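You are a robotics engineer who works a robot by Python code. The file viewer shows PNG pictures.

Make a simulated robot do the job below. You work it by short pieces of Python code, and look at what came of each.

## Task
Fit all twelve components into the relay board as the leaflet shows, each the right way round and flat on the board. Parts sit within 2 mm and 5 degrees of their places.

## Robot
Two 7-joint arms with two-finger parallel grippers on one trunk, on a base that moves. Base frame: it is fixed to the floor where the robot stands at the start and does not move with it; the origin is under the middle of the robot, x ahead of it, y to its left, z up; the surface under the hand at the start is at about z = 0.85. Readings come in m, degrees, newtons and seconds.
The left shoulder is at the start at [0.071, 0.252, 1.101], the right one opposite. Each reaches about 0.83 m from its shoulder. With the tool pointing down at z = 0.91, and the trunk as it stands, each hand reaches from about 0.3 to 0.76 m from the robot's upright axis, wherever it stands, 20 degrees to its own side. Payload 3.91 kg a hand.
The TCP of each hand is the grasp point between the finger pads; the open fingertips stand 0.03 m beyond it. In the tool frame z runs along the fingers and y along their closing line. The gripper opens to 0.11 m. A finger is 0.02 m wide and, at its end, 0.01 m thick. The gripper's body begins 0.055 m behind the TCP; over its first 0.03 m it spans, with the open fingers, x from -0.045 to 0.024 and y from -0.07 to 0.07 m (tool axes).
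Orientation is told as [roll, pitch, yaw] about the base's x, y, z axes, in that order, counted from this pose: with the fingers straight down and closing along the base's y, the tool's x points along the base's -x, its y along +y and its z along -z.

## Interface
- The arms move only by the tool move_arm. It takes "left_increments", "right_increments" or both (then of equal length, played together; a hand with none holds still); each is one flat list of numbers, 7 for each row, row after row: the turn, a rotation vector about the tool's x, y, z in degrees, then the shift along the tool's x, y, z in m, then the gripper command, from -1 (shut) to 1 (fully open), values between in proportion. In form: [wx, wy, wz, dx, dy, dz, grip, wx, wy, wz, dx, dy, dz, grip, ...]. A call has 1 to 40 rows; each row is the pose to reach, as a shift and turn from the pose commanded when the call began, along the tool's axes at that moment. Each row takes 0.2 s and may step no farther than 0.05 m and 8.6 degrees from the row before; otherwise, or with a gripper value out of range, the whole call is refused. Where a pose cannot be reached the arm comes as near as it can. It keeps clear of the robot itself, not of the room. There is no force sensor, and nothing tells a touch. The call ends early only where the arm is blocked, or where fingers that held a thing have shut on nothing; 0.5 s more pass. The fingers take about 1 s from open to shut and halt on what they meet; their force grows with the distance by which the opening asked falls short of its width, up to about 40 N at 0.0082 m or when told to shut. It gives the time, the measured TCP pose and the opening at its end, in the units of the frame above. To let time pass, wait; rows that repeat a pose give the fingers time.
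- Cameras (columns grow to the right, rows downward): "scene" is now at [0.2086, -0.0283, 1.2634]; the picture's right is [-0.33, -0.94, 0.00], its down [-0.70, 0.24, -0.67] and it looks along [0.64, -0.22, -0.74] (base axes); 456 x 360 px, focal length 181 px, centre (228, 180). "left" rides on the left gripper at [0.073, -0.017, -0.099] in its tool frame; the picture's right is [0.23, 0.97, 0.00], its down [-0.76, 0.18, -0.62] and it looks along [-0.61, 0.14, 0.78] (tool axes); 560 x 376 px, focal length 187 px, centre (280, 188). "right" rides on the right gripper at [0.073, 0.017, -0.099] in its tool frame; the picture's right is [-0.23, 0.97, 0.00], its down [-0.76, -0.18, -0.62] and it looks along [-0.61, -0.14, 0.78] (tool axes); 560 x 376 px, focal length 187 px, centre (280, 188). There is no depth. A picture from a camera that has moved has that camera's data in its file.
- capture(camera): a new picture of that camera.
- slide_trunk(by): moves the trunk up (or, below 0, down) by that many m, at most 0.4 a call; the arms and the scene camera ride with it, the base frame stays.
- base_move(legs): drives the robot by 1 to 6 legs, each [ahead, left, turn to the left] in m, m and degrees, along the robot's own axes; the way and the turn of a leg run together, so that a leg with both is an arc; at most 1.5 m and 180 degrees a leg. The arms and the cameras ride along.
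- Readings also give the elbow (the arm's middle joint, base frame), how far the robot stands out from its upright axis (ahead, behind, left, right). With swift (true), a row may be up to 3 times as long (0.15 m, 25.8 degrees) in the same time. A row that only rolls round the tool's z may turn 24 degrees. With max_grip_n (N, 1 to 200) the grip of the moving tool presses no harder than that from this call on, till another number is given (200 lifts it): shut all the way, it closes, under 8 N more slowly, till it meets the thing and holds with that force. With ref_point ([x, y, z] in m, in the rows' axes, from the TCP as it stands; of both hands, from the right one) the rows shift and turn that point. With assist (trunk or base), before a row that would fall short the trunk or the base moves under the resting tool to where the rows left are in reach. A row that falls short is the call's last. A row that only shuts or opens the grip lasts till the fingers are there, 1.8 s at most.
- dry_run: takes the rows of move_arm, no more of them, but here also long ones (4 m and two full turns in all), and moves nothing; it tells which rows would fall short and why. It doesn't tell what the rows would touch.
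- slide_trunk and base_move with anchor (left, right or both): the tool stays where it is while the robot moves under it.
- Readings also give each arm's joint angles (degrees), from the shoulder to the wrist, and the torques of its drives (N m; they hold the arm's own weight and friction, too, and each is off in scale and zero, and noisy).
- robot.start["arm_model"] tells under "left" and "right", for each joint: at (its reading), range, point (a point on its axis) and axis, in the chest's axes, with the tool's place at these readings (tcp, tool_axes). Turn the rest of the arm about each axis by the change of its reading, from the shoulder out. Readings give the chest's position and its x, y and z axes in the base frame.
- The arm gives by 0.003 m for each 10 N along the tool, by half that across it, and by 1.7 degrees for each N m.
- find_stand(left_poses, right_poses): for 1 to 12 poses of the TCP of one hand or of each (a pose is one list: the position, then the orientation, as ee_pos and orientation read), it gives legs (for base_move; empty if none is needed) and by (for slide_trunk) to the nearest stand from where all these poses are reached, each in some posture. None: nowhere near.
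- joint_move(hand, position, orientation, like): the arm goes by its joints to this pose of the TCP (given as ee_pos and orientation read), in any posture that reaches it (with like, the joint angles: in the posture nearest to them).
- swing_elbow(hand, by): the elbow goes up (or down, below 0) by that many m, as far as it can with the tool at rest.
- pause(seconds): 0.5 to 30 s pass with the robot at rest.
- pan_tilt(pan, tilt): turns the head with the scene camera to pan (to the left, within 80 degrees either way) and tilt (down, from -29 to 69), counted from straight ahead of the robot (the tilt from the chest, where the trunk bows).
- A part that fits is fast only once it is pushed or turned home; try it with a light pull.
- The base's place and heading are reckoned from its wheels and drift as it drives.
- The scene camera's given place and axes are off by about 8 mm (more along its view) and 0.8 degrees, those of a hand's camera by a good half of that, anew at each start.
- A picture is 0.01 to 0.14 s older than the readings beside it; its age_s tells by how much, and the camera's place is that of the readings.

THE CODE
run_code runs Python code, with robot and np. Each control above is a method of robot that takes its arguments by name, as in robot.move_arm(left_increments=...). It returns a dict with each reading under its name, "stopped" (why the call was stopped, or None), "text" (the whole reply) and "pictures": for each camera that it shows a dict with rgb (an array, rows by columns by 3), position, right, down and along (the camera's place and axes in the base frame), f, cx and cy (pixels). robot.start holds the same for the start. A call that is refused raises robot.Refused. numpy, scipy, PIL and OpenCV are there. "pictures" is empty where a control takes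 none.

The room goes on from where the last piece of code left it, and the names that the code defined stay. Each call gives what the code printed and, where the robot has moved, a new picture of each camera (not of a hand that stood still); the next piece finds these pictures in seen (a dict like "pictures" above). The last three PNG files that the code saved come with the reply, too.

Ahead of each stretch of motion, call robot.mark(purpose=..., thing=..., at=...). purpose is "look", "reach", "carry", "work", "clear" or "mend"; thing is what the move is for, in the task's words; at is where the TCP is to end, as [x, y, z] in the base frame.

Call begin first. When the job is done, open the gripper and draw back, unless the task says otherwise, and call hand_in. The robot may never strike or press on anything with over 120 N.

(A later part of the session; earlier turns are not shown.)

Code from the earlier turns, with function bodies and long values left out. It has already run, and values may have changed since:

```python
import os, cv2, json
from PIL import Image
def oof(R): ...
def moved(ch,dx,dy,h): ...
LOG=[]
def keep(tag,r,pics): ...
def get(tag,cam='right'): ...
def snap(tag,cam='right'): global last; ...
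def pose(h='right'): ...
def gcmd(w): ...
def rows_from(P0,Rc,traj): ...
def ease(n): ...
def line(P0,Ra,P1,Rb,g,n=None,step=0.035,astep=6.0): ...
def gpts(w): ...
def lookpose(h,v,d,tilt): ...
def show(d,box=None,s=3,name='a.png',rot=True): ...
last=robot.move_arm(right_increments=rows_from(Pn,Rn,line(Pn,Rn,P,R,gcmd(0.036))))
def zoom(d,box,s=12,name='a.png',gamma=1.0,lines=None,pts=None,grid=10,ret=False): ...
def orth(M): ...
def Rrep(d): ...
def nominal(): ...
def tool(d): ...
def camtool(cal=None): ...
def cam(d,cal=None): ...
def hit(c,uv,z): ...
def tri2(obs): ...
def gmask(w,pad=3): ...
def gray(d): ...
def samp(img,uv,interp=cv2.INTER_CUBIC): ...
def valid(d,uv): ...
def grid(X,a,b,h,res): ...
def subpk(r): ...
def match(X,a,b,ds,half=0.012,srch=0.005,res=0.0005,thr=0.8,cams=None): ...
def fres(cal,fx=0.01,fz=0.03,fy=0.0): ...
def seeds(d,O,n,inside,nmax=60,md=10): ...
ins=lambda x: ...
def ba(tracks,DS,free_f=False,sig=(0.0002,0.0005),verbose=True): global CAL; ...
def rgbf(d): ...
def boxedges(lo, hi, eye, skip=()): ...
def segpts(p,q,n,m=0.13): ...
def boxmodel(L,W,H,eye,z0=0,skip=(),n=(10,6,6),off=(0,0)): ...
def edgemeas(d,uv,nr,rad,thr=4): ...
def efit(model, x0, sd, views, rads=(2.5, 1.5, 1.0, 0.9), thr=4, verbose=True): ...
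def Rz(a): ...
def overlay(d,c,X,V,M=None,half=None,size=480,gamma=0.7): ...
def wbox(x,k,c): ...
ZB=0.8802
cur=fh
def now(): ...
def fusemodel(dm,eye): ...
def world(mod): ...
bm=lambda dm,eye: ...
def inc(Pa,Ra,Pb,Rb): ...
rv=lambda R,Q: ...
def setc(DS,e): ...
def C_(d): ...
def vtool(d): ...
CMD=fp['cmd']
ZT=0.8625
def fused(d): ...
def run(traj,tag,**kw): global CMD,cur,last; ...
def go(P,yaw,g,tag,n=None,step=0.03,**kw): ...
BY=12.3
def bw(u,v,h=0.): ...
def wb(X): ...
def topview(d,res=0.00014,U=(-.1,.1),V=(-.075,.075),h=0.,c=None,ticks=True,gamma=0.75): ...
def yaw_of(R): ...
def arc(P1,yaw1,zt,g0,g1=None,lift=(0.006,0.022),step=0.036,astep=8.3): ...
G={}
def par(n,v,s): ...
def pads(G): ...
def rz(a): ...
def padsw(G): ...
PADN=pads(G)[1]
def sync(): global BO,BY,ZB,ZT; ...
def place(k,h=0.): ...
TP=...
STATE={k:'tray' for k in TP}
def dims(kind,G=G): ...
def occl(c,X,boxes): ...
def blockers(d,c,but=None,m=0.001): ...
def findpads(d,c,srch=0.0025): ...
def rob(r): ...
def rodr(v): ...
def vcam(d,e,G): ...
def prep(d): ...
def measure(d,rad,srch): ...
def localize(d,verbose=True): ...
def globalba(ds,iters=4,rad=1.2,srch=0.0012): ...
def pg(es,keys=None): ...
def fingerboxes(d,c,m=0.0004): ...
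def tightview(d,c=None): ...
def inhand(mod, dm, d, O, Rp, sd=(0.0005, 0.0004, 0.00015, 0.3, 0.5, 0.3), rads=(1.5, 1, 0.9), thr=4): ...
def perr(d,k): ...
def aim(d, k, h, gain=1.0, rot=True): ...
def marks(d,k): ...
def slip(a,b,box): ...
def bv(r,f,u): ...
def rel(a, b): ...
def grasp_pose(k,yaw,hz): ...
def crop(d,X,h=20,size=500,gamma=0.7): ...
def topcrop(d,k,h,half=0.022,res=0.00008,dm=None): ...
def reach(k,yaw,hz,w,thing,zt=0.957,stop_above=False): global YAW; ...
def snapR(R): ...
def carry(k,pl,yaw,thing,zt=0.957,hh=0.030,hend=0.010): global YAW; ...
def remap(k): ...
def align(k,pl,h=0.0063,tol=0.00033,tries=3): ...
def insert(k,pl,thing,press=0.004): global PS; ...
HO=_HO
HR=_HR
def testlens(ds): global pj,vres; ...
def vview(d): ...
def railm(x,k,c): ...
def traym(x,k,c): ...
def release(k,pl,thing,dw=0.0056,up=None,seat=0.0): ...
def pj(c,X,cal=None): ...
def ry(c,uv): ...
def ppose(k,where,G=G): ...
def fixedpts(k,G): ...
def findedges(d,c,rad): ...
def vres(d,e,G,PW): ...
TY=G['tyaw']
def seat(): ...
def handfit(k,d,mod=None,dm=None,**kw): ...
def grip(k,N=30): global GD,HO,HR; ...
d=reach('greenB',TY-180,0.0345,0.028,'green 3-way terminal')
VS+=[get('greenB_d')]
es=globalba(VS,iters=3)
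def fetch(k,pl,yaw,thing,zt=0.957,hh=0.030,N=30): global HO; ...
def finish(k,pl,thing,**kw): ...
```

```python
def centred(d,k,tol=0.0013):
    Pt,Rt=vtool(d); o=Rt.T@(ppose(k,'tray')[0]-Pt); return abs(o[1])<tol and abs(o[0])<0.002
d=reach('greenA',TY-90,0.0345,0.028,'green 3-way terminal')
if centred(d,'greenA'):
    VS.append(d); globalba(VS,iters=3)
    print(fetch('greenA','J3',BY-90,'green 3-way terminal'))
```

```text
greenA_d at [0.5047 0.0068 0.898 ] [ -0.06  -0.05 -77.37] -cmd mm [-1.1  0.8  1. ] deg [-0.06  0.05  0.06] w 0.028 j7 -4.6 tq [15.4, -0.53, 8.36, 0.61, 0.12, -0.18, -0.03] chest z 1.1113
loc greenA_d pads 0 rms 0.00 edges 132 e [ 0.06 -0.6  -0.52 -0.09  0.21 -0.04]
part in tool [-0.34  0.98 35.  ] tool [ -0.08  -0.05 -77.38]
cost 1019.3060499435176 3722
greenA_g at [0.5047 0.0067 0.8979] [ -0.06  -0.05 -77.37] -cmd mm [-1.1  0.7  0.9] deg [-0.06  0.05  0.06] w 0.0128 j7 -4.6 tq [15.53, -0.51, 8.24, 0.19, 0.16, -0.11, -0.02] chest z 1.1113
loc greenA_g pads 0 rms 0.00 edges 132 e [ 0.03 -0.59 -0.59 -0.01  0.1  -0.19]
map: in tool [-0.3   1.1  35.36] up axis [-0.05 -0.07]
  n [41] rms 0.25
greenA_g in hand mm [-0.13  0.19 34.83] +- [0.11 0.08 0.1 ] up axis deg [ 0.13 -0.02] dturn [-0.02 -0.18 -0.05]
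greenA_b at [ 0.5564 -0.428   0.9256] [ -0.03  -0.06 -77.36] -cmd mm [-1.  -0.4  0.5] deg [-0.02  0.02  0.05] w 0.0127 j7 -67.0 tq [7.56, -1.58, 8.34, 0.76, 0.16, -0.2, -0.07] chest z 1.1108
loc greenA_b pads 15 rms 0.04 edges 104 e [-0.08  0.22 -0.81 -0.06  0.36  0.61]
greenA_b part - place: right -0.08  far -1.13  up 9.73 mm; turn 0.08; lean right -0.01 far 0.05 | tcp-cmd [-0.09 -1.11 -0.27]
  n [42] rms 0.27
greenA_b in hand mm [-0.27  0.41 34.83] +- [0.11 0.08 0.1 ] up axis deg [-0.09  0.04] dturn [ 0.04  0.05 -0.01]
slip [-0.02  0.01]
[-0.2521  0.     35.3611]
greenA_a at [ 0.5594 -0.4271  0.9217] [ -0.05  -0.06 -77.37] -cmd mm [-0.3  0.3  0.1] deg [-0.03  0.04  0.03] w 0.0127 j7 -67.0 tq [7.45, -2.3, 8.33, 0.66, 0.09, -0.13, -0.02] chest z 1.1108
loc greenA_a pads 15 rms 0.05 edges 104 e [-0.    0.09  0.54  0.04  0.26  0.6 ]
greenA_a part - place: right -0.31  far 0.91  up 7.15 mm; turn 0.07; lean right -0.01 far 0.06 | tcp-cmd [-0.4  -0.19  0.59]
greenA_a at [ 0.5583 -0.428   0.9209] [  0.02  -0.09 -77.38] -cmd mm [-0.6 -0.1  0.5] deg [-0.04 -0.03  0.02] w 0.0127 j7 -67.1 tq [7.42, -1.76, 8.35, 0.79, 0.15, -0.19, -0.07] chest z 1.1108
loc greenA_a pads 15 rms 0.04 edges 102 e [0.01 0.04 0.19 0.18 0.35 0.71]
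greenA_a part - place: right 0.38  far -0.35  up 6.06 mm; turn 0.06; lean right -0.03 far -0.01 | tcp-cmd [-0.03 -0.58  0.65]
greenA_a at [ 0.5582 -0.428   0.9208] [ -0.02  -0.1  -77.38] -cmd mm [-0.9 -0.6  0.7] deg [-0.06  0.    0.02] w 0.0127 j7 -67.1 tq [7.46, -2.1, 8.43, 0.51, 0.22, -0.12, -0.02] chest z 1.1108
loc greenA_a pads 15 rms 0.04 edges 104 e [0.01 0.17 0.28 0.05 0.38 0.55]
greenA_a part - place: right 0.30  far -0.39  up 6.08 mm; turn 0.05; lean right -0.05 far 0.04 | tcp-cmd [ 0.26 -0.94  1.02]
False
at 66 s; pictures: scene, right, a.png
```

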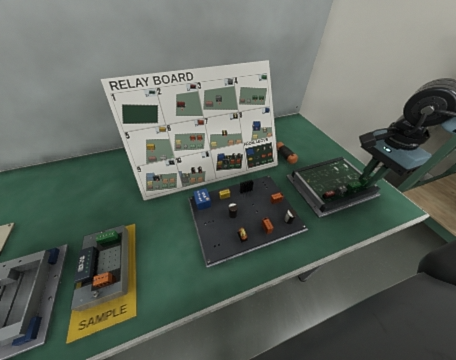

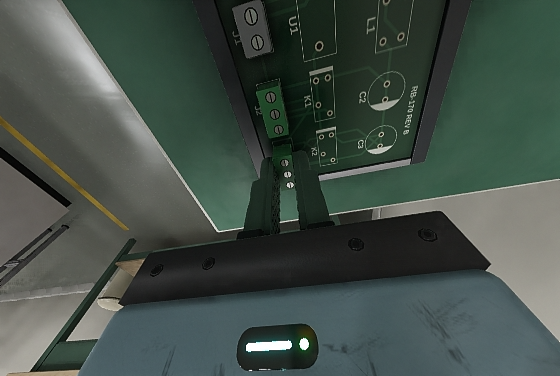

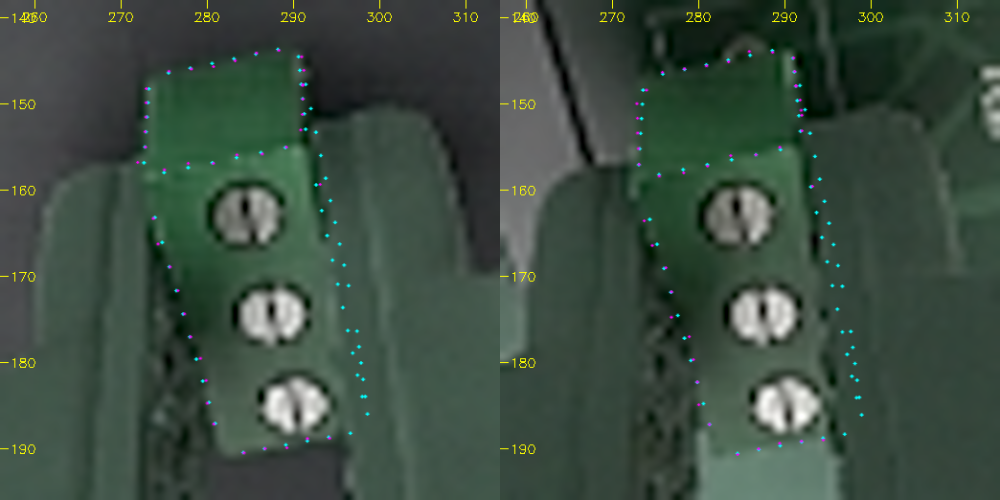

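```python
def aim2(k,pl,h):
    ds=[d for d in LOG if d['cam']=='right' and d['tag'] in(k+'_b',k+'_a')][-3:]
    w=np.array([0.6 if d['tag'].endswith('_b') else 1. for d in ds])*1.5**np.arange(len(ds))
    E=np.average([vtool(d)[0]+vtool(d)[1]@HO-d['cmd'][0] for d in ds],0,w)
    return place(pl,h)-E,CMD[1]
def align(k,pl,h=0.0066,tol=0.00045,tries=3):
    for i in range(tries):
        P,R=aim2(k,pl,h)
        if i==0: P[:2]=CMD[0][:2]+0.8*(P-CMD[0])[:2]
        d=run([((CMD[0]+P*2)/3,R,-1),(P,R,-1)] if i==0 else [(P,R,-1)],k+'_a'); d['hz']=HO[2]; localize(d); X,yw=perr(d,pl)
        if np.linalg.norm((X-place(pl))[:2])<tol: return True
        h-=0.0005
    return False
def insert(k,pl,thing,press=0.004):
    global PS
    P0_,R=aim2(k,pl,0); PS=(P0_,R)
    robot.mark(purpose='work',thing=thing,at=P0_.tolist())
    d=run([(P0_+[0,0,h],R,-1) for h in(.005,.0037,.0022)],k+'_i'); d['hz']=HO[2]; localize(d); X,_=perr(d,pl)
    if X[2]-ZB>0.0033: print('NOT IN'); return False
    P0_[2]-=X[2]-ZB-0.0022
    d=run([(P0_+[0,0,h],R,-1) for h in(0,-press/2,-press)],k+'_s'); d['hz']=HO[2]; localize(d); X,_=perr(d,pl)
    return abs(X[2]-ZB)<0.00045
finish('greenA','J3','green 3-way terminal')
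```

```text
greenA_i at [ 0.5583 -0.4281  0.9166] [ -0.04  -0.12 -77.38] -cmd mm [-0.8 -0.8  0.2] deg [-0.09  0.02  0.02] w 0.0127 j7 -67.1 tq [7.23, -2.38, 8.14, 0.71, 0.09, -0.19, -0.01] chest z 1.1108
loc greenA_i pads 15 rms 0.05 edges 100 e [0.07 0.44 0.27 0.17 0.58 0.04]
greenA_i part - place: right 0.18  far -0.19  up 1.87 mm; turn 0.03; lean right -0.06 far 0.07 | tcp-cmd [ 0.19 -0.84  0.48]
greenA_s at [ 0.5587 -0.4279  0.9144] [  0.08  -0.09 -77.33] -cmd mm [-0.5 -0.6  3.9] deg [-0.03 -0.09  0.07] w 0.0127 j7 -67.1 tq [4.57, -1.96, 5.87, 0.6, 0.23, -0.47, -0.09] chest z 1.111
loc greenA_s pads 15 rms 0.05 edges 102 e [-0.31  0.28  0.52 -0.02  0.59  0.06]
greenA_s part - place: right 0.13  far -0.16  up -0.07 mm; turn 0.08; lean right -0.04 far -0.04 | tcp-cmd [ 0.16 -0.87  4.4 ]
True slip [-0.03  0.01]
greenA_r at [ 0.5576 -0.4277  0.9397] [  0.02  -0.12 -77.4 ] -cmd mm [-1.6 -0.4  0.7] deg [-0.07 -0.04  0.  ] w 0.018 j7 -66.9 tq [7.67, -2.84, 8.7, 0.26, 0.23, -0.07, -0.09] chest z 1.1116
loc greenA_r pads 15 rms 0.04 edges 125 e [ 0.61  0.44 -0.03  0.02  0.16  0.52]
cost 1061.1390382537481 3883
placed [np.float64(0.18), np.float64(-0.05), np.float64(0.02), np.float64(-0.19)]
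at 69 s; pictures: scene, right, b.png
```

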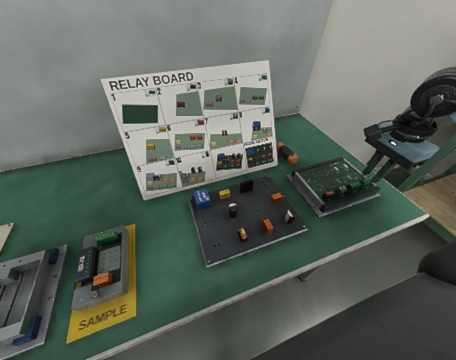

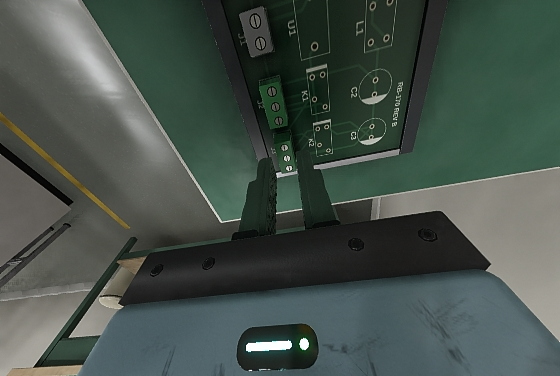

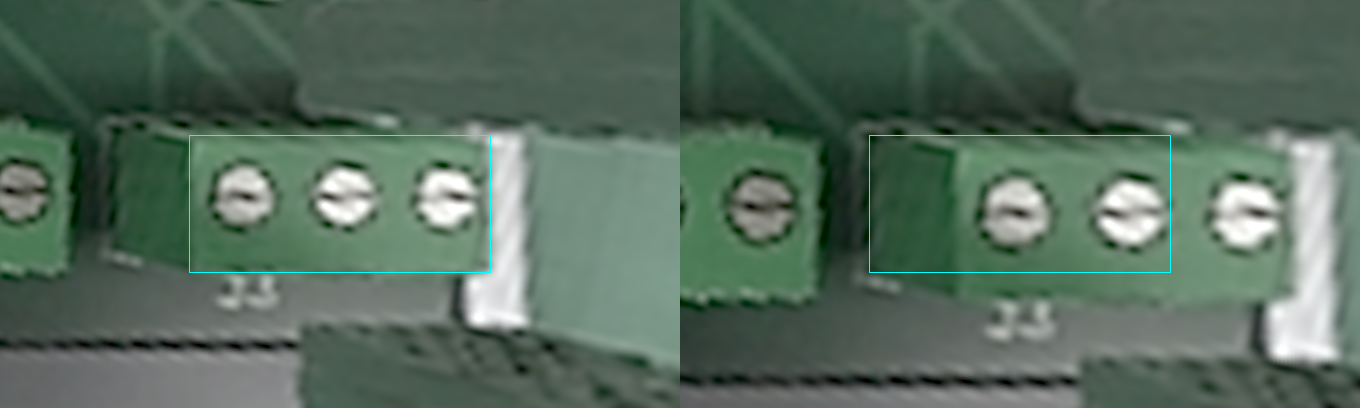

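```python
CMD=(CMD[0]+bv(0.1,-0.8,0.35),CMD[1])
d=reach('yellow',TY-90,0.0345,0.026,'yellow film capacitor')
VS.append(d); es=globalba(VS,iters=3); pg(es,['xyellow','yyellow','Lyellow','Wyellow','Hyellow'])
Image.fromarray(np.hstack([crop(d,ppose('yellow','tray')[0]+[0,0,.01],35,700),crop(get('greenB_d'),ppose('sink','tray')[0]+[0,0,.015],35,700,0.45)])).save('a.png')
```

```text
yellow_d at [ 0.5801 -0.0405  0.8964] [  0.03  -0.11 -77.38] -cmd mm [ 0.2  0.7 -0.6] deg [-0.11 -0.05  0.06] w 0.0257 j7 -19.9 tq [16.27, -1.14, 8.34, 0.24, 0.06, -0.21, -0.05] chest z 1.1121
loc yellow_d pads 0 rms 0.00 edges 132 e [ 0.01 -0.27  0.62  0.53 -0.21 -0.23]
part in tool [-0.3  -0.33 34.48] tool [  0.05  -0.09 -77.39]
cost 1085.7608294286917 4021
xyellow 0.12(0.07)  yyellow -0.12(0.06)  Lyellow 25.80(0.13)  Wyellow 11.74(0.09)  Hyellow 19.10(0.08)
at 73 s; pictures: scene, right, a.png
```

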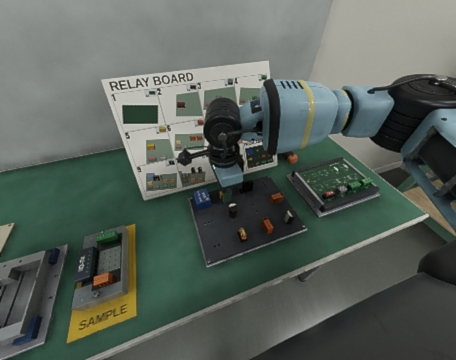

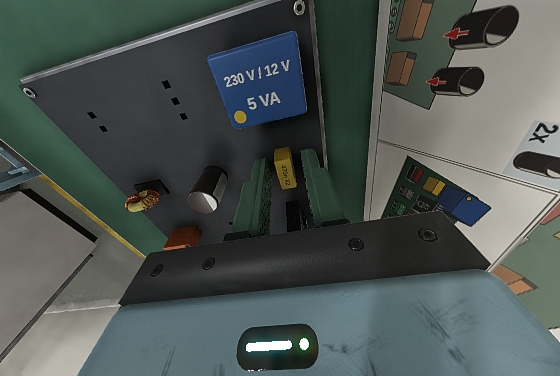

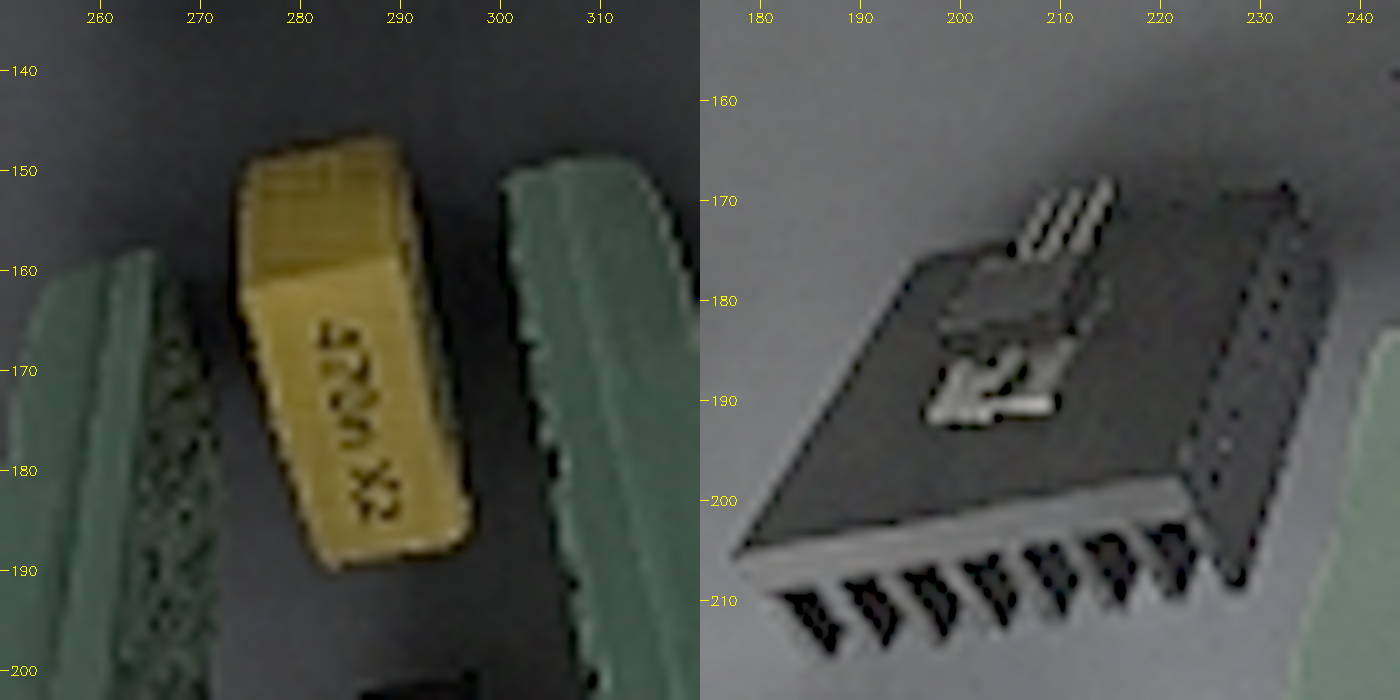

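```python
if fetch('yellow','C1',BY-90,'yellow film capacitor'): finish('yellow','C1','yellow film capacitor')
```

```text
yellow_g at [ 0.5801 -0.0405  0.8961] [  0.03  -0.13 -77.38] -cmd mm [ 0.2  0.6 -1. ] deg [-0.12 -0.05  0.06] w 0.011 j7 -19.9 tq [16.67, -0.96, 8.54, 0.27, 0.15, -0.12, -0.07] chest z 1.1121
loc yellow_g pads 0 rms 0.00 edges 106 e [-0.02 -0.26  0.45  0.57 -0.09 -0.27]
map: in tool [-0.19 -0.29 34.57] up axis [-0.1   0.04]
  n [40] rms 0.22
yellow_g in hand mm [-0.01 -0.04 34.03] +- [0.11 0.08 0.1 ] up axis deg [ 0.09 -0.05] dturn [-0.05 -0.19  0.09]
yellow_b at [ 0.5661 -0.2991  0.9237] [  0.03  -0.16 -77.37] -cmd mm [ 0.3 -0.2 -0.6] deg [-0.05 -0.04  0.06] w 0.0109 j7 -45.4 tq [10.53, -2.75, 7.86, 0.4, 0.15, -0.15, -0.06] chest z 1.1119
loc yellow_b pads 5 rms 0.05 edges 60 e [-0.27  0.57  0.69  0.2   0.19  0.12]
yellow_b part - place: right -0.29  far 0.09  up 10.12 mm; turn 0.06; lean right -0.04 far -0.02 | tcp-cmd [-0.31  0.08  0.12]
  n [39] rms 0.26
yellow_b in hand mm [ 0.    0.25 34.03] +- [0.11 0.08 0.1 ] up axis deg [-0.34  0.03] dturn [ 0.03  0.24 -0.  ]
slip None
[-0.0939  0.     34.5681]
yellow_a at [ 0.5658 -0.2987  0.92  ] [  0.01  -0.14 -77.38] -cmd mm [ 0.2  0.5 -0.7] deg [-0.04 -0.02  0.05] w 0.0109 j7 -45.4 tq [10.48, -1.71, 8.1, 0.68, 0.1, -0.18, -0.06] chest z 1.1119
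loc yellow_a pads 5 rms 0.11 edges 59 e [-0.19  0.55  0.94  0.33  0.   -0.9 ]
yellow_a part - place: right -0.79  far 0.21  up 6.74 mm; turn -0.01; lean right -0.02 far -0.01 | tcp-cmd [-1.02  0.21  0.26]
yellow_a at [ 0.5663 -0.3     0.9198] [  0.09  -0.08 -77.4 ] -cmd mm [ 0.7 -0.2 -0.3] deg [ 0.03 -0.08  0.02] w 0.0109 j7 -45.5 tq [10.28, -1.96, 8.28, 0.61, 0.16, -0.16, -0.06] chest z 1.1119
loc yellow_a pads 5 rms 0.06 edges 60 e [-0.55  0.26  0.59  0.15  0.26  0.28]
yellow_a part - place: right 0.72  far -0.01  up 6.12 mm; turn 0.04; lean right 0.03 far -0.07 | tcp-cmd [-0.06  0.13  0.24]
yellow_a at [ 0.5663 -0.2999  0.9197] [  0.08  -0.09 -77.4 ] -cmd mm [ 0.7 -0.5  0.1] deg [ 0.03 -0.08  0.02] w 0.0109 j7 -45.5 tq [10.53, -2.59, 8.07, 0.45, 0.17, -0.1, -0.05] chest z 1.1119
loc yellow_a pads 5 rms 0.06 edges 58 e [-0.57  0.22  0.59  0.13  0.29  0.3 ]
yellow_a part - place: right 0.72  far -0.03  up 6.08 mm; turn 0.04; lean right 0.02 far -0.07 | tcp-cmd [0.31 0.1  0.72]
at 79 s; pictures: scene, right, a.png
```

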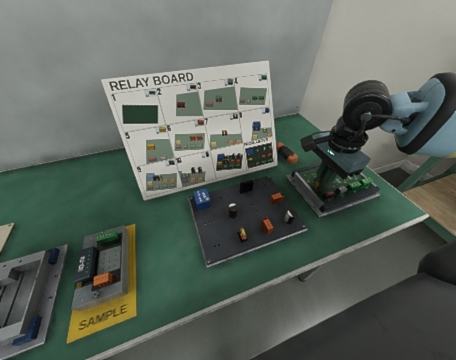

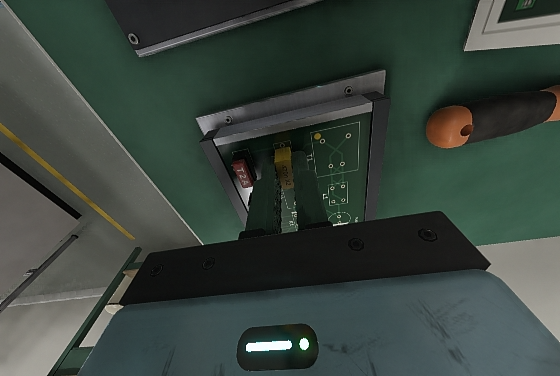

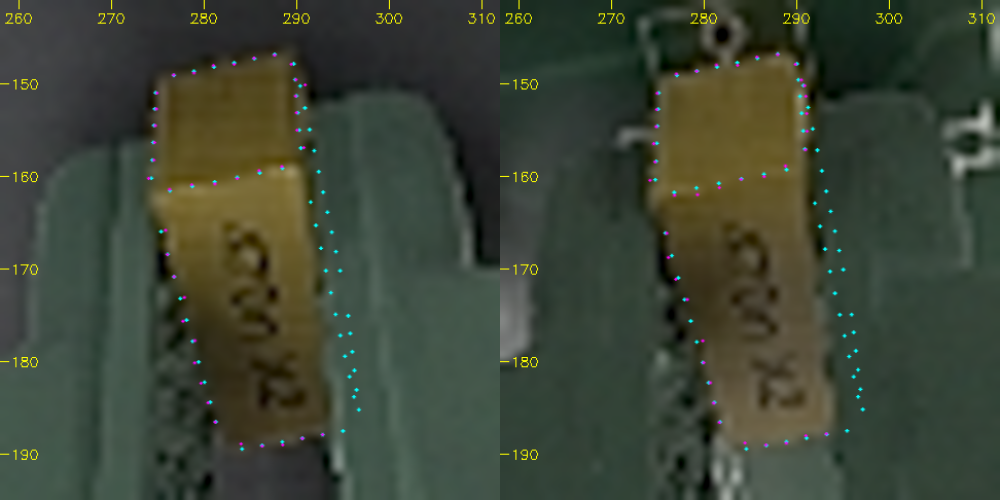

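```python
def gmask(w,pad=2):
    m=np.zeros((376,560),np.uint8); c=camtool()
    for s in(-1,1):
        for pts in ([[x,s*(w/2+y),z] for x in(-.01,.01) for y in(0,.0112) for z in(.03,0.)],[[x,s*(w/2+y),z] for x in(-.0105,.0105) for y,z in((0,.008),(.0152,.008),(0,-.06),(.019,-.06))]):
            cv2.fillConvexPoly(m,cv2.convexHull(pj(c,pts).astype(np.int32)),1)
        cv2.fillConvexPoly(m,cv2.convexHull(pj(c,[[x,s*(w/2+y),z] for x in(-.014,.014) for y in(-.002,.022) for z in(-.034,-.06)]).astype(np.int32)),1)
    cv2.fillPoly(m,[np.array([[140,250],[440,208],[470,205],[500,255],[492,275],[560,350],[560,376],[75,376],[115,300]])],1)
    return cv2.dilate(m,np.ones((2*pad+1,2*pad+1),np.uint8))>0
im=dict(cur); a=cur['rgb'].copy(); mk=gmask(cur['w']); a[mk]=a[mk]*0.7+np.array([70,0,0]); im['rgb']=a; zoom(im,(200,110,400,250),6,'a.png',0.6)
finish('yellow','C1','yellow film capacitor')
```

```text
yellow_i at [ 0.5659 -0.2983  0.9159] [  0.08  -0.05 -77.37] -cmd mm [ 0.5  0.8 -0. ] deg [ 0.07 -0.07  0.05] w 0.0109 j7 -45.4 tq [10.5, -1.64, 8.1, 0.51, 0.09, -0.18, -0.04] chest z 1.1119
loc yellow_i pads 6 rms 0.13 edges 59 e [-0.43  0.07  0.6   0.21  0.09 -0.37]
yellow_i part - place: right -0.82  far 0.10  up 2.28 mm; turn 0.03; lean right 0.06 far -0.08 | tcp-cmd [-0.87  0.22  0.55]
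yellow_s at [ 0.5659 -0.2985  0.9136] [  0.17  -0.1  -77.43] -cmd mm [0.4 0.6 3.9] deg [ 0.03 -0.16 -0.01] w 0.0109 j7 -45.4 tq [7.07, -1.49, 5.79, 0.4, 0.08, -0.24, -0.08] chest z 1.1123
loc yellow_s pads 6 rms 0.15 edges 60 e [-0.38  0.28  1.1   0.23 -0.17 -0.87]
yellow_s part - place: right -0.79  far 0.16  up 0.49 mm; turn -0.06; lean right 0.01 far -0.18 | tcp-cmd [-0.88  0.22  5.04]
False slip [-0.01  0.  ]
at 81 s; pictures: scene, right, a.png
```

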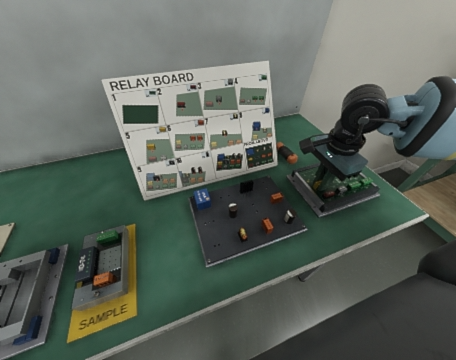

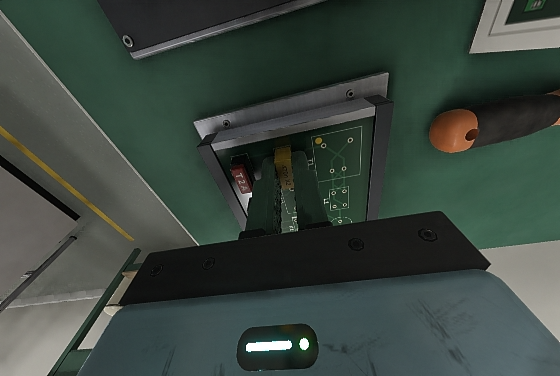

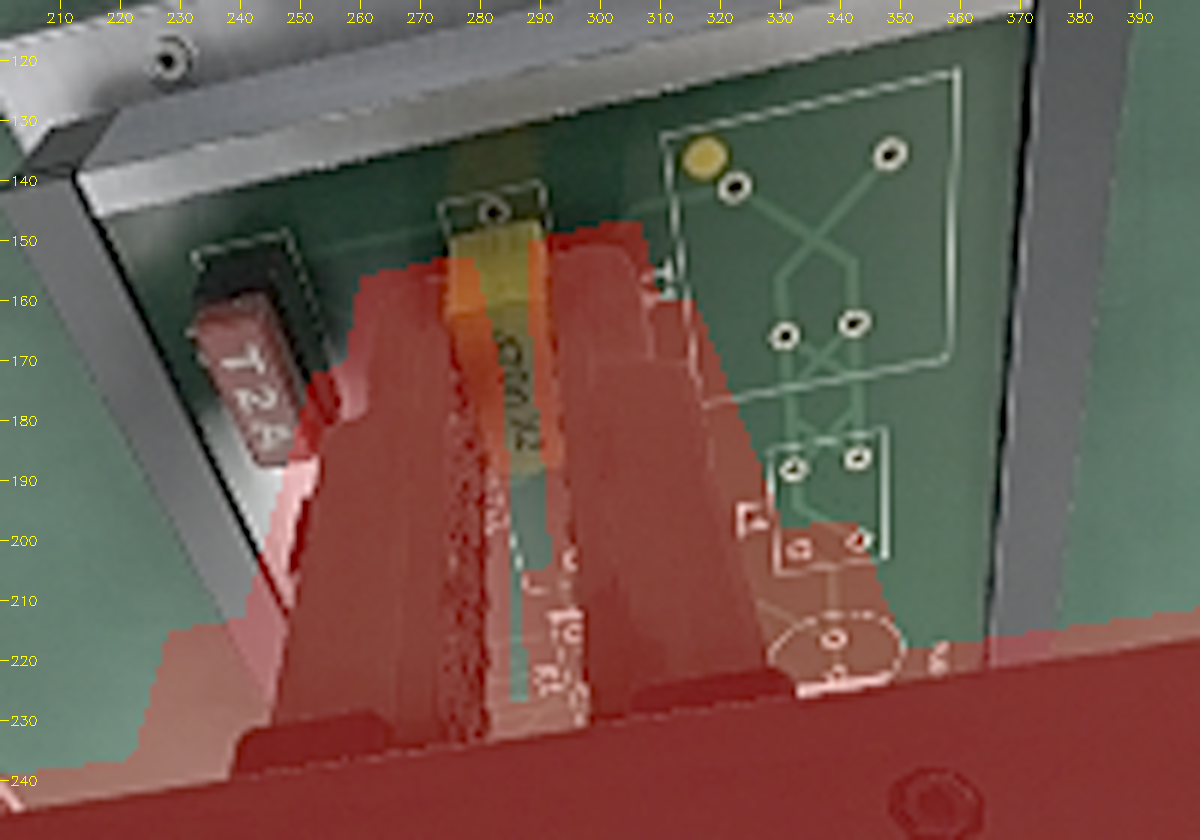

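```python
def gmask(w,pad=2):
    m=np.zeros((376,560),np.uint8); c=camtool()
    for s in(-1,1):
        for pts in ([[x,s*(w/2+y),z] for x in(-.0098,.0098) for y in(0.0003,.0112) for z in(.03,0.)],[[x,s*(w/2+y),z] for x in(-.0102,.0102) for y,z in((0.0003,.008),(.0148,.008),(0.0003,-.06),(.0152,-.06))]):
            cv2.fillConvexPoly(m,cv2.convexHull(pj(c,pts).astype(np.int32)),1)
        cv2.fillConvexPoly(m,cv2.convexHull(pj(c,[[x,s*(w/2+y),z] for x in(-.012,.012) for y in(.002,.017) for z in(-.0445,-.06)]).astype(np.int32)),1)
    cv2.fillPoly(m,[np.array([[140,250],[440,209],[470,205],[500,255],[492,275],[560,350],[560,376],[75,376],[115,300]])],1)
    return cv2.dilate(m,np.ones((2*pad+1,2*pad+1),np.uint8))>0
for d in LOG: d.pop('m',None)
for d in [a for a in LOG if a['cam']=='right' and a['tag'].startswith('yellow') and a['tag'][-1] in 'bais']: localize(d); X,_=perr(d,'C1')
d=cur; pr=pj(d['c'],padsw(G)[d['pads'][:,0].astype(int)])-d['pads'][:,1:3]; print([PADN[int(i)] for i in d['pads'][:,0]],pr.round(2))
zoom(d,(225,115,385,235),8,'a.png',0.6,pts=d['pads'][:,1:3])
```

```text
loc yellow_b pads 9 rms 0.13 edges 65 e [-0.49  1.06  1.29  0.4   0.07 -0.87]
yellow_b part - place: right -0.92  far 0.28  up 10.72 mm; turn 0.01; lean right -0.03 far -0.03 | tcp-cmd [-0.85 -0.03  0.72]
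loc yellow_a pads 9 rms 0.11 edges 65 e [-0.16  0.56  0.95  0.33  0.09 -0.63]
yellow_a part - place: right -0.80  far 0.24  up 6.75 mm; turn 0.01; lean right -0.02 far -0.01 | tcp-cmd [-1.02  0.25  0.27]
loc yellow_a pads 9 rms 0.15 edges 65 e [-0.74  0.77  1.2   0.21  0.11 -0.39]
yellow_a part - place: right 0.19  far -0.08  up 6.73 mm; turn -0.00; lean right 0.03 far -0.08 | tcp-cmd [-0.59  0.06  0.85]
loc yellow_a pads 9 rms 0.14 edges 64 e [-0.75  0.72  1.17  0.25  0.11 -0.45]
yellow_a part - place: right 0.19  far -0.10  up 6.66 mm; turn -0.00; lean right 0.03 far -0.08 | tcp-cmd [-0.22  0.03  1.3 ]
loc yellow_i pads 8 rms 0.13 edges 62 e [-0.41  0.08  0.58  0.24  0.09 -0.19]
yellow_i part - place: right -0.82  far 0.12  up 2.27 mm; turn 0.04; lean right 0.06 far -0.08 | tcp-cmd [-0.87  0.24  0.54]
loc yellow_s pads 8 rms 0.13 edges 63 e [-0.4   0.29  1.15  0.15 -0.12 -0.81]
yellow_s part - place: right -0.80  far 0.14  up 0.53 mm; turn -0.05; lean right 0.00 far -0.18 | tcp-cmd [-0.89  0.2   5.09]
['T1', 'T1', 'T1', 'T1', 'L1', 'L1', 'L1', 'L1'] [[-0.19  0.31]
 [ 0.11  0.28]
 [-0.    0.05]
 [ 0.09  0.01]
 [-0.01 -0.03]
 [ 0.12 -0.05]
 [ 0.02 -0.03]
 [-0.    0.06]]
at 81 s; pictures: a.png
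```

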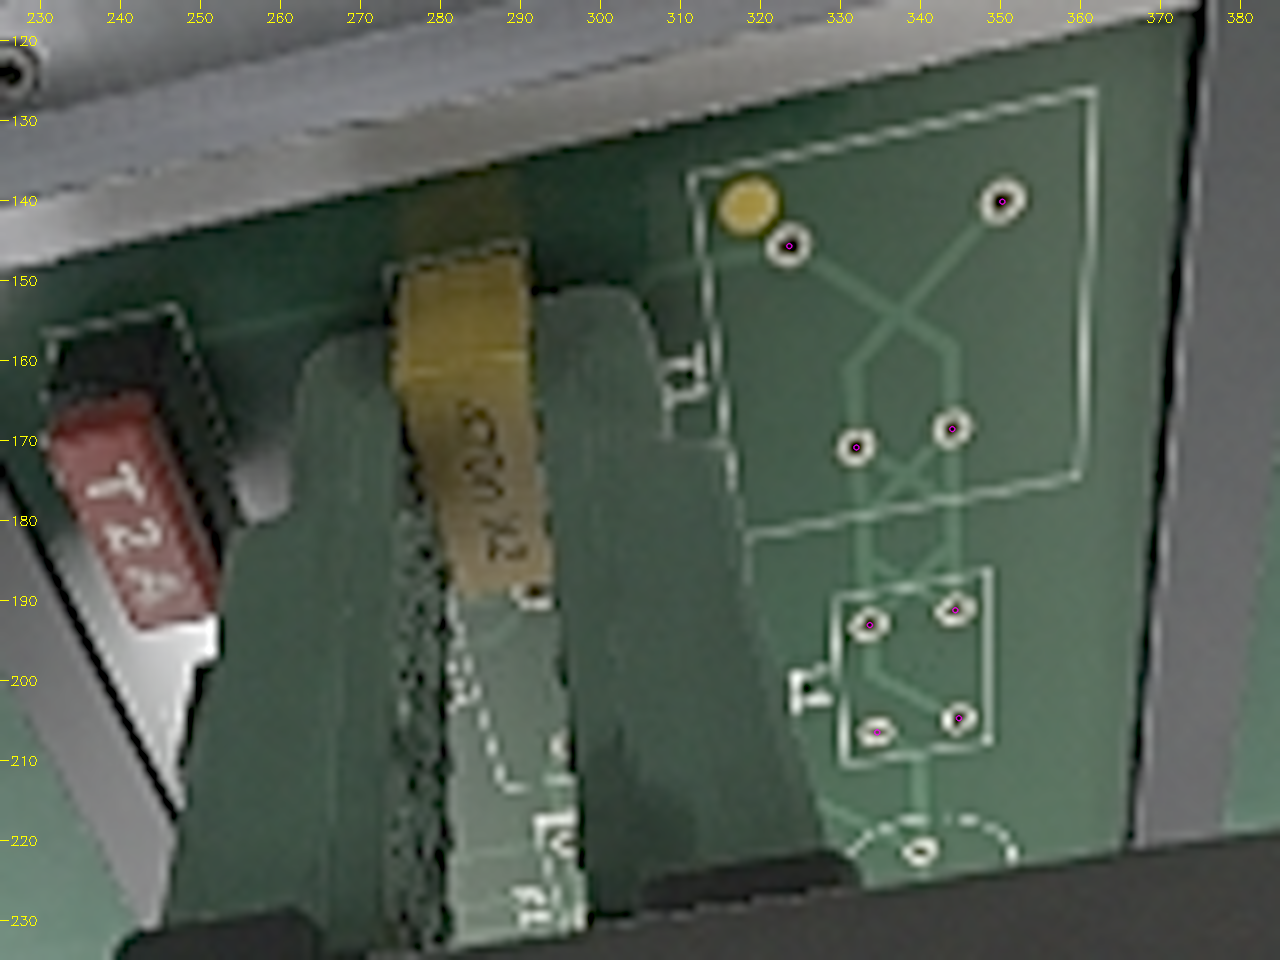

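```python
def measure(d,rad,srch):
    c=vcam(d,d['e'],G); d['pads']=findpads(d,c,srch); E=findedges(d,c,rad)
    if abs(wb(d['prior'][0])[0])<0.09: E={k:v for k,v in E.items() if k!='TRAY' and d['state'].get(k)!='tray'}
    d['edges']=E
for d in [a for a in LOG if a['cam']=='right' and a['tag'].startswith('yellow') and a['tag'][-1] in 'bais']: localize(d); X,_=perr(d,'C1')
if abs(X[2]-ZB)<0.0004:
    d=release('yellow','C1','yellow film capacitor',seat=-0.0002); VS.append(d); es=globalba(VS,iters=3); dm=dims('yellow')
    print('placed',[round(G[n+'yellow']*(1 if n=='ab' else 1e3),2) for n in('ru','rv','rh','ab')])
    Image.fromarray(np.hstack([topcrop(d,'C1',dm[2]+seat()[2],half=.034,res=.0001,dm=dm),topcrop(d,'C1',0,half=.034,res=.0001,dm=dm)])).save('b.png')
```

```text
loc yellow_b pads 9 rms 0.07 edges 44 e [-0.2   0.47  0.51 -0.17  0.14 -0.01]
yellow_b part - place: right -0.25  far 0.43  up 9.95 mm; turn 0.06; lean right -0.07 far -0.02 | tcp-cmd [-0.2   0.13 -0.05]
loc yellow_a pads 9 rms 0.06 edges 43 e [ 0.1   0.04  0.26 -0.13  0.12  0.05]
yellow_a part - place: right -0.22  far 0.37  up 6.06 mm; turn 0.05; lean right -0.05 far -0.00 | tcp-cmd [-0.46  0.39 -0.42]
loc yellow_a pads 9 rms 0.09 edges 44 e [-0.47  0.2   0.5  -0.34  0.17  0.63]
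yellow_a part - place: right 0.82  far 0.05  up 6.03 mm; turn 0.06; lean right -0.00 far -0.07 | tcp-cmd [0.02 0.19 0.15]
loc yellow_a pads 9 rms 0.08 edges 42 e [-0.49  0.16  0.48 -0.3   0.2   0.57]
yellow_a part - place: right 0.82  far 0.03  up 5.97 mm; turn 0.05; lean right -0.00 far -0.07 | tcp-cmd [0.39 0.17 0.6 ]
loc yellow_i pads 8 rms 0.06 edges 40 e [-0.11 -0.49 -0.16 -0.19  0.    0.37]
yellow_i part - place: right -0.19  far 0.29  up 1.52 mm; turn 0.07; lean right 0.04 far -0.08 | tcp-cmd [-0.26  0.41 -0.21]
loc yellow_s pads 8 rms 0.07 edges 42 e [-0.09 -0.32  0.4  -0.19 -0.05 -0.07]
yellow_s part - place: right -0.13  far 0.30  up -0.22 mm; turn -0.01; lean right -0.02 far -0.17 | tcp-cmd [-0.23  0.37  4.33]
yellow_r at [ 0.5655 -0.3001  0.9403] [  0.17  -0.14 -77.41] -cmd mm [-0.  -1.   0.3] deg [-0.   -0.18  0.01] w 0.0169 j7 -45.5 tq [10.47, -2.42, 8.59, 0.54, 0.27, -0.02, -0.01] chest z 1.1122
loc yellow_r pads 8 rms 0.09 edges 75 e [0.14 0.61 0.22 0.05 0.13 0.36]
cost 1193.1677109363368 4328
placed [np.float64(-0.14), np.float64(0.07), np.float64(-0.13), np.float64(0.15)]
at 82 s; pictures: scene, right, b.png
```

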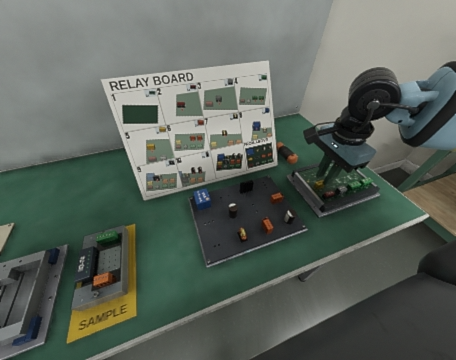

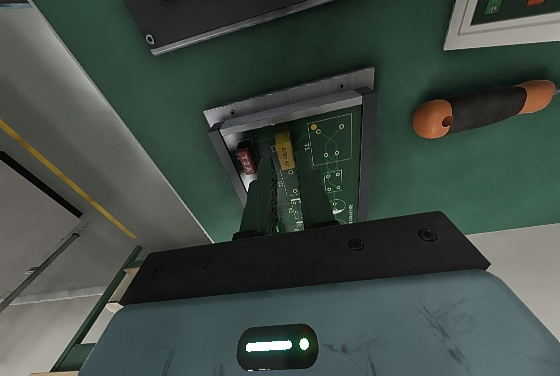

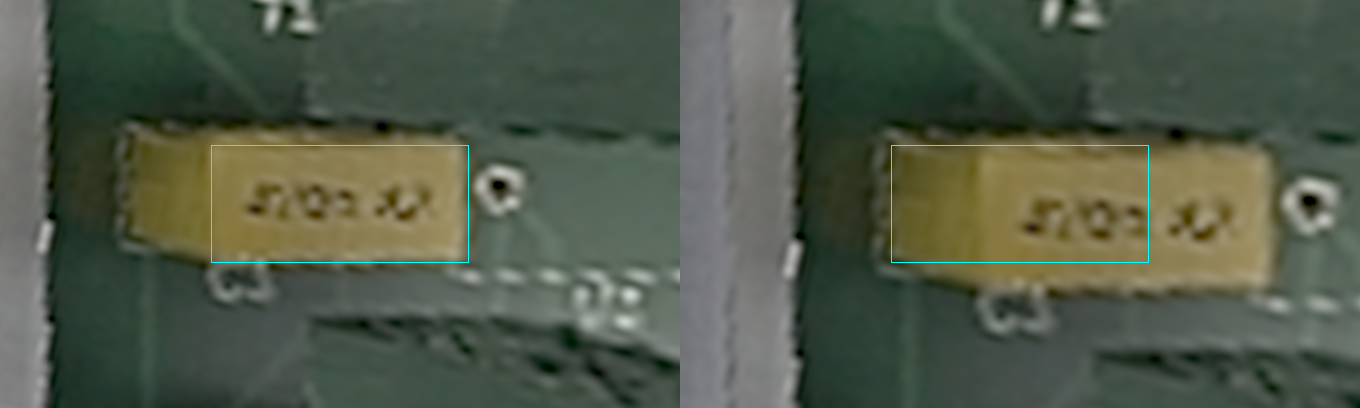

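```python
for k in('relayA','relayB'): par('x'+k,0,.00006);par('y'+k,-.0001,.00006)
def align(k,pl,h=0.0066,tol=0.0007,tries=3):
    for i in range(tries):
        P,R=aim2(k,pl,h)
        if i==0: P[:2]=CMD[0][:2]+0.75*(P-CMD[0])[:2]
        d=run([((CMD[0]+P*2)/3,R,-1),(P,R,-1)] if i==0 else [(P,R,-1)],k+'_a'); d['hz']=HO[2]; localize(d); X,yw=perr(d,pl)
        if np.linalg.norm((X-place(pl))[:2])<tol: return True
        h-=0.0006
    return False
d=reach('relayB',TY-90,0.038,0.027,'relay')
zoom(d,(245,125,325,205),11,'a.png',0.6)
```

```text
relayB_d at [ 0.5464 -0.1747  0.9002] [  0.14  -0.15 -77.41] -cmd mm [ 0.1  0.8 -0.3] deg [-0.11 -0.17  0.02] w 0.0268 j7 -24.8 tq [13.0, -1.78, 7.89, 0.82, 0.08, -0.18, -0.04] chest z 1.1104
loc relayB_d pads 0 rms 0.00 edges 105 e [-0.49 -0.06  0.16 -0.22  0.09 -0.3 ]
part in tool [-0.72  0.13 37.85] tool [  0.13  -0.16 -77.43]
at 85 s; pictures: scene, right, a.png
```

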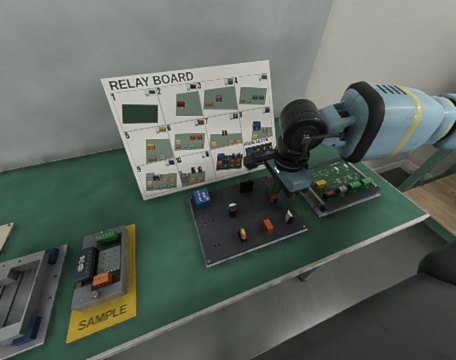

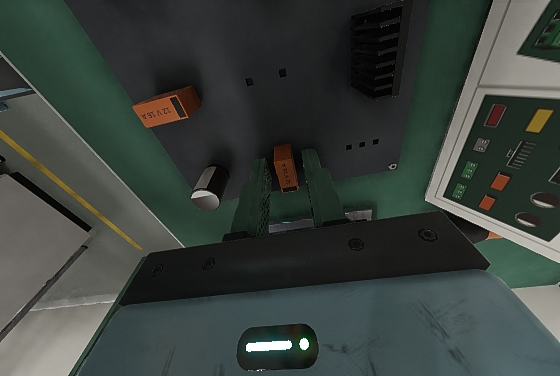

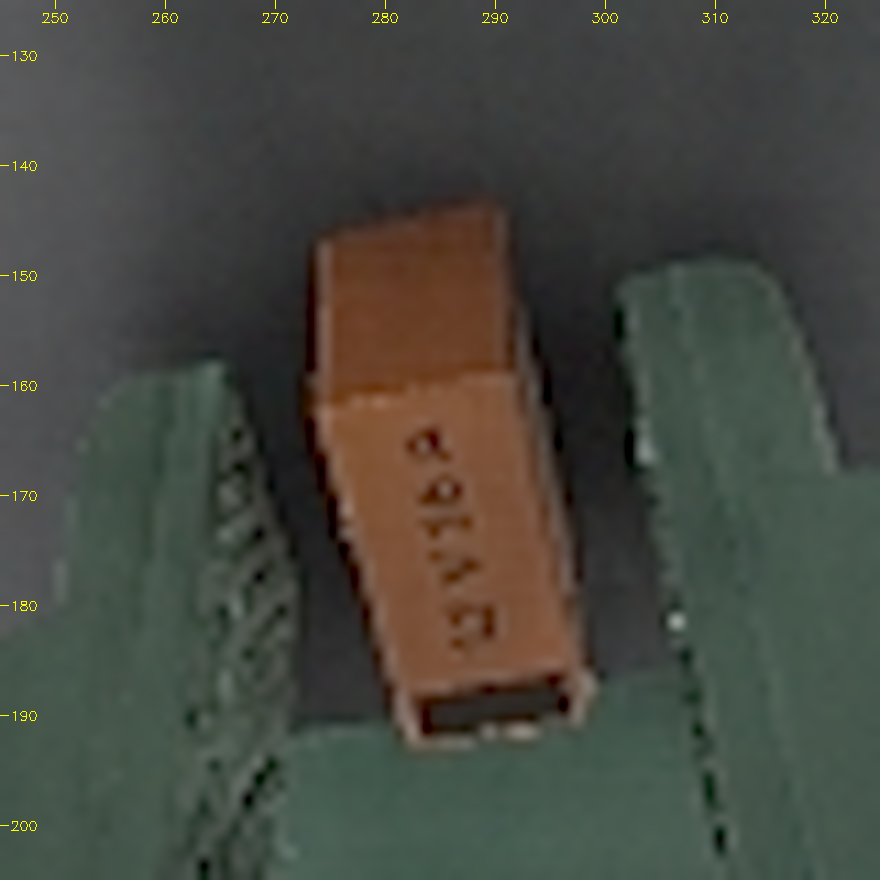

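```python
VS.append(d); es=globalba(VS,iters=3); pg(es,['xrelayB','yrelayB','Lrelay','Wrelay','Hrelay'])
if fetch('relayB','K1',BY-270,'relay',zt=0.962,hh=0.034): finish('relayB','K1','relay')
```

```text
cost 1251.4632662730721 4438
xrelayB -0.08(0.05)  yrelayB -0.06(0.04)  Lrelay 28.31(0.08)  Wrelay 12.88(0.05)  Hrelay 24.18(0.10)
relayB_g at [ 0.5462 -0.1746  0.9013] [  0.11  -0.15 -77.42] -cmd mm [-0.1  0.8  0.7] deg [-0.12 -0.14  0.02] w 0.0119 j7 -24.8 tq [13.13, -1.61, 8.18, 0.59, 0.2, -0.09, -0.07] chest z 1.1104
loc relayB_g pads 0 rms 0.00 edges 79 e [-0.   -0.09 -0.24 -0.03 -0.08  0.14]
map: in tool [-0.54 -0.1  39.04] up axis [-0.15  0.12]
  n [40] rms 0.25
relayB_g in hand mm [-0.18  0.13 38.54] +- [0.11 0.08 0.1 ] up axis deg [-0.03  0.03] dturn [ 0.03 -0.13  0.02]
relayB_b at [ 0.5832 -0.382   0.9284] [ -0.18  -0.11 102.67] -cmd mm [-0.7 -0.3 -0.3] deg [ 0.   -0.18  0.11] w 0.0119 j7 119.0 tq [9.51, -2.67, 8.49, 0.7, 0.11, -0.15, -0.07] chest z 1.1102
loc relayB_b pads 9 rms 0.05 edges 154 e [0.26 0.01 0.02 0.19 0.25 0.53]
relayB_b part - place: right 0.17  far -0.43  up 9.72 mm; turn 0.14; lean right -0.02 far -0.16 | tcp-cmd [ 0.15 -0.54 -0.28]
  n [41] rms 0.25
relayB_b in hand mm [-0.34  0.06 38.55] +- [0.11 0.08 0.1 ] up axis deg [-0.6  -0.01] dturn [-0.01  0.44  0.05]
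slip [ 0.03 -0.  ]
[-0.3997  0.     39.0351]
relayB_a at [ 0.5848 -0.3811  0.9264] [ -0.22  -0.15 102.62] -cmd mm [0.4 0.4 0.8] deg [ 0.04 -0.22  0.06] w 0.0119 j7 119.0 tq [9.19, -3.61, 8.49, 0.75, 0.06, -0.14, -0.02] chest z 1.1102
loc relayB_a pads 9 rms 0.07 edges 156 e [-0.09 -0.28 -0.52  0.05  0.26  0.95]
relayB_a part - place: right -0.10  far 0.81  up 7.11 mm; turn 0.11; lean right 0.00 far -0.21 | tcp-cmd [-0.01  0.37  0.24]
relayB_a at [ 0.5829 -0.3811  0.9242] [ -0.13  -0.15 102.66] -cmd mm [-0.9  0.5 -0.4] deg [ 0.03 -0.13  0.09] w 0.0119 j7 119.0 tq [9.28, -2.97, 8.74, 0.33, 0.17, -0.09, -0.08] chest z 1.1102
loc relayB_a pads 9 rms 0.06 edges 153 e [ 0.69 -0.64  0.46  0.03  0.02  1.04]
relayB_a part - place: right 0.01  far -0.33  up 5.96 mm; turn 0.15; lean right 0.00 far -0.13 | tcp-cmd [ 0.05 -0.18  0.05]
relayB_i at [ 0.5835 -0.382   0.921 ] [ -0.21  -0.2  102.61] -cmd mm [-0.5 -0.4  0.2] deg [ 0.1  -0.19  0.05] w 0.0119 j7 119.0 tq [9.19, -3.12, 8.57, 0.37, 0.16, -0.11, -0.03] chest z 1.1102
loc relayB_i pads 9 rms 0.05 edges 151 e [ 0.31 -0.08 -0.07  0.07  0.26  1.12]
relayB_i part - place: right 0.32  far -0.24  up 2.24 mm; turn 0.11; lean right 0.06 far -0.20 | tcp-cmd [ 0.41 -0.3   0.11]
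relayB_s at [ 0.5838 -0.3816  0.9185] [ -0.3   -0.11 102.65] -cmd mm [-0.2 -0.1  3.9] deg [ 0.03 -0.3   0.08] w 0.0119 j7 119.0 tq [6.56, -3.25, 6.27, 0.58, 0.19, -0.36, -0.08] chest z 1.1103
loc relayB_s pads 9 rms 0.06 edges 150 e [-0.16 -0.34 -0.01 -0.01  0.32  1.16]
relayB_s part - place: right 0.30  far -0.30  up -0.19 mm; turn 0.15; lean right -0.03 far -0.28 | tcp-cmd [ 0.33 -0.41  3.92]
True slip [0.03 0.01]
relayB_r at [ 0.5846 -0.3821  0.9451] [ -0.18  -0.12 102.62] -cmd mm [ 0.6 -0.5 -0.3] deg [ 0.01 -0.19  0.05] w 0.0177 j7 118.9 tq [9.66, -3.84, 8.52, 0.27, 0.17, -0.02, -0.09] chest z 1.1102
loc relayB_r pads 8 rms 0.05 edges 180 e [-0.32 -0.29 -0.12 -0.02  0.13  0.98]
cost 1297.3583104170102 4640
placed [np.float64(0.52), np.float64(-0.03), np.float64(-0.18), np.float64(-0.54)]
at 96 s; pictures: scene, right, a.png, b.png
```

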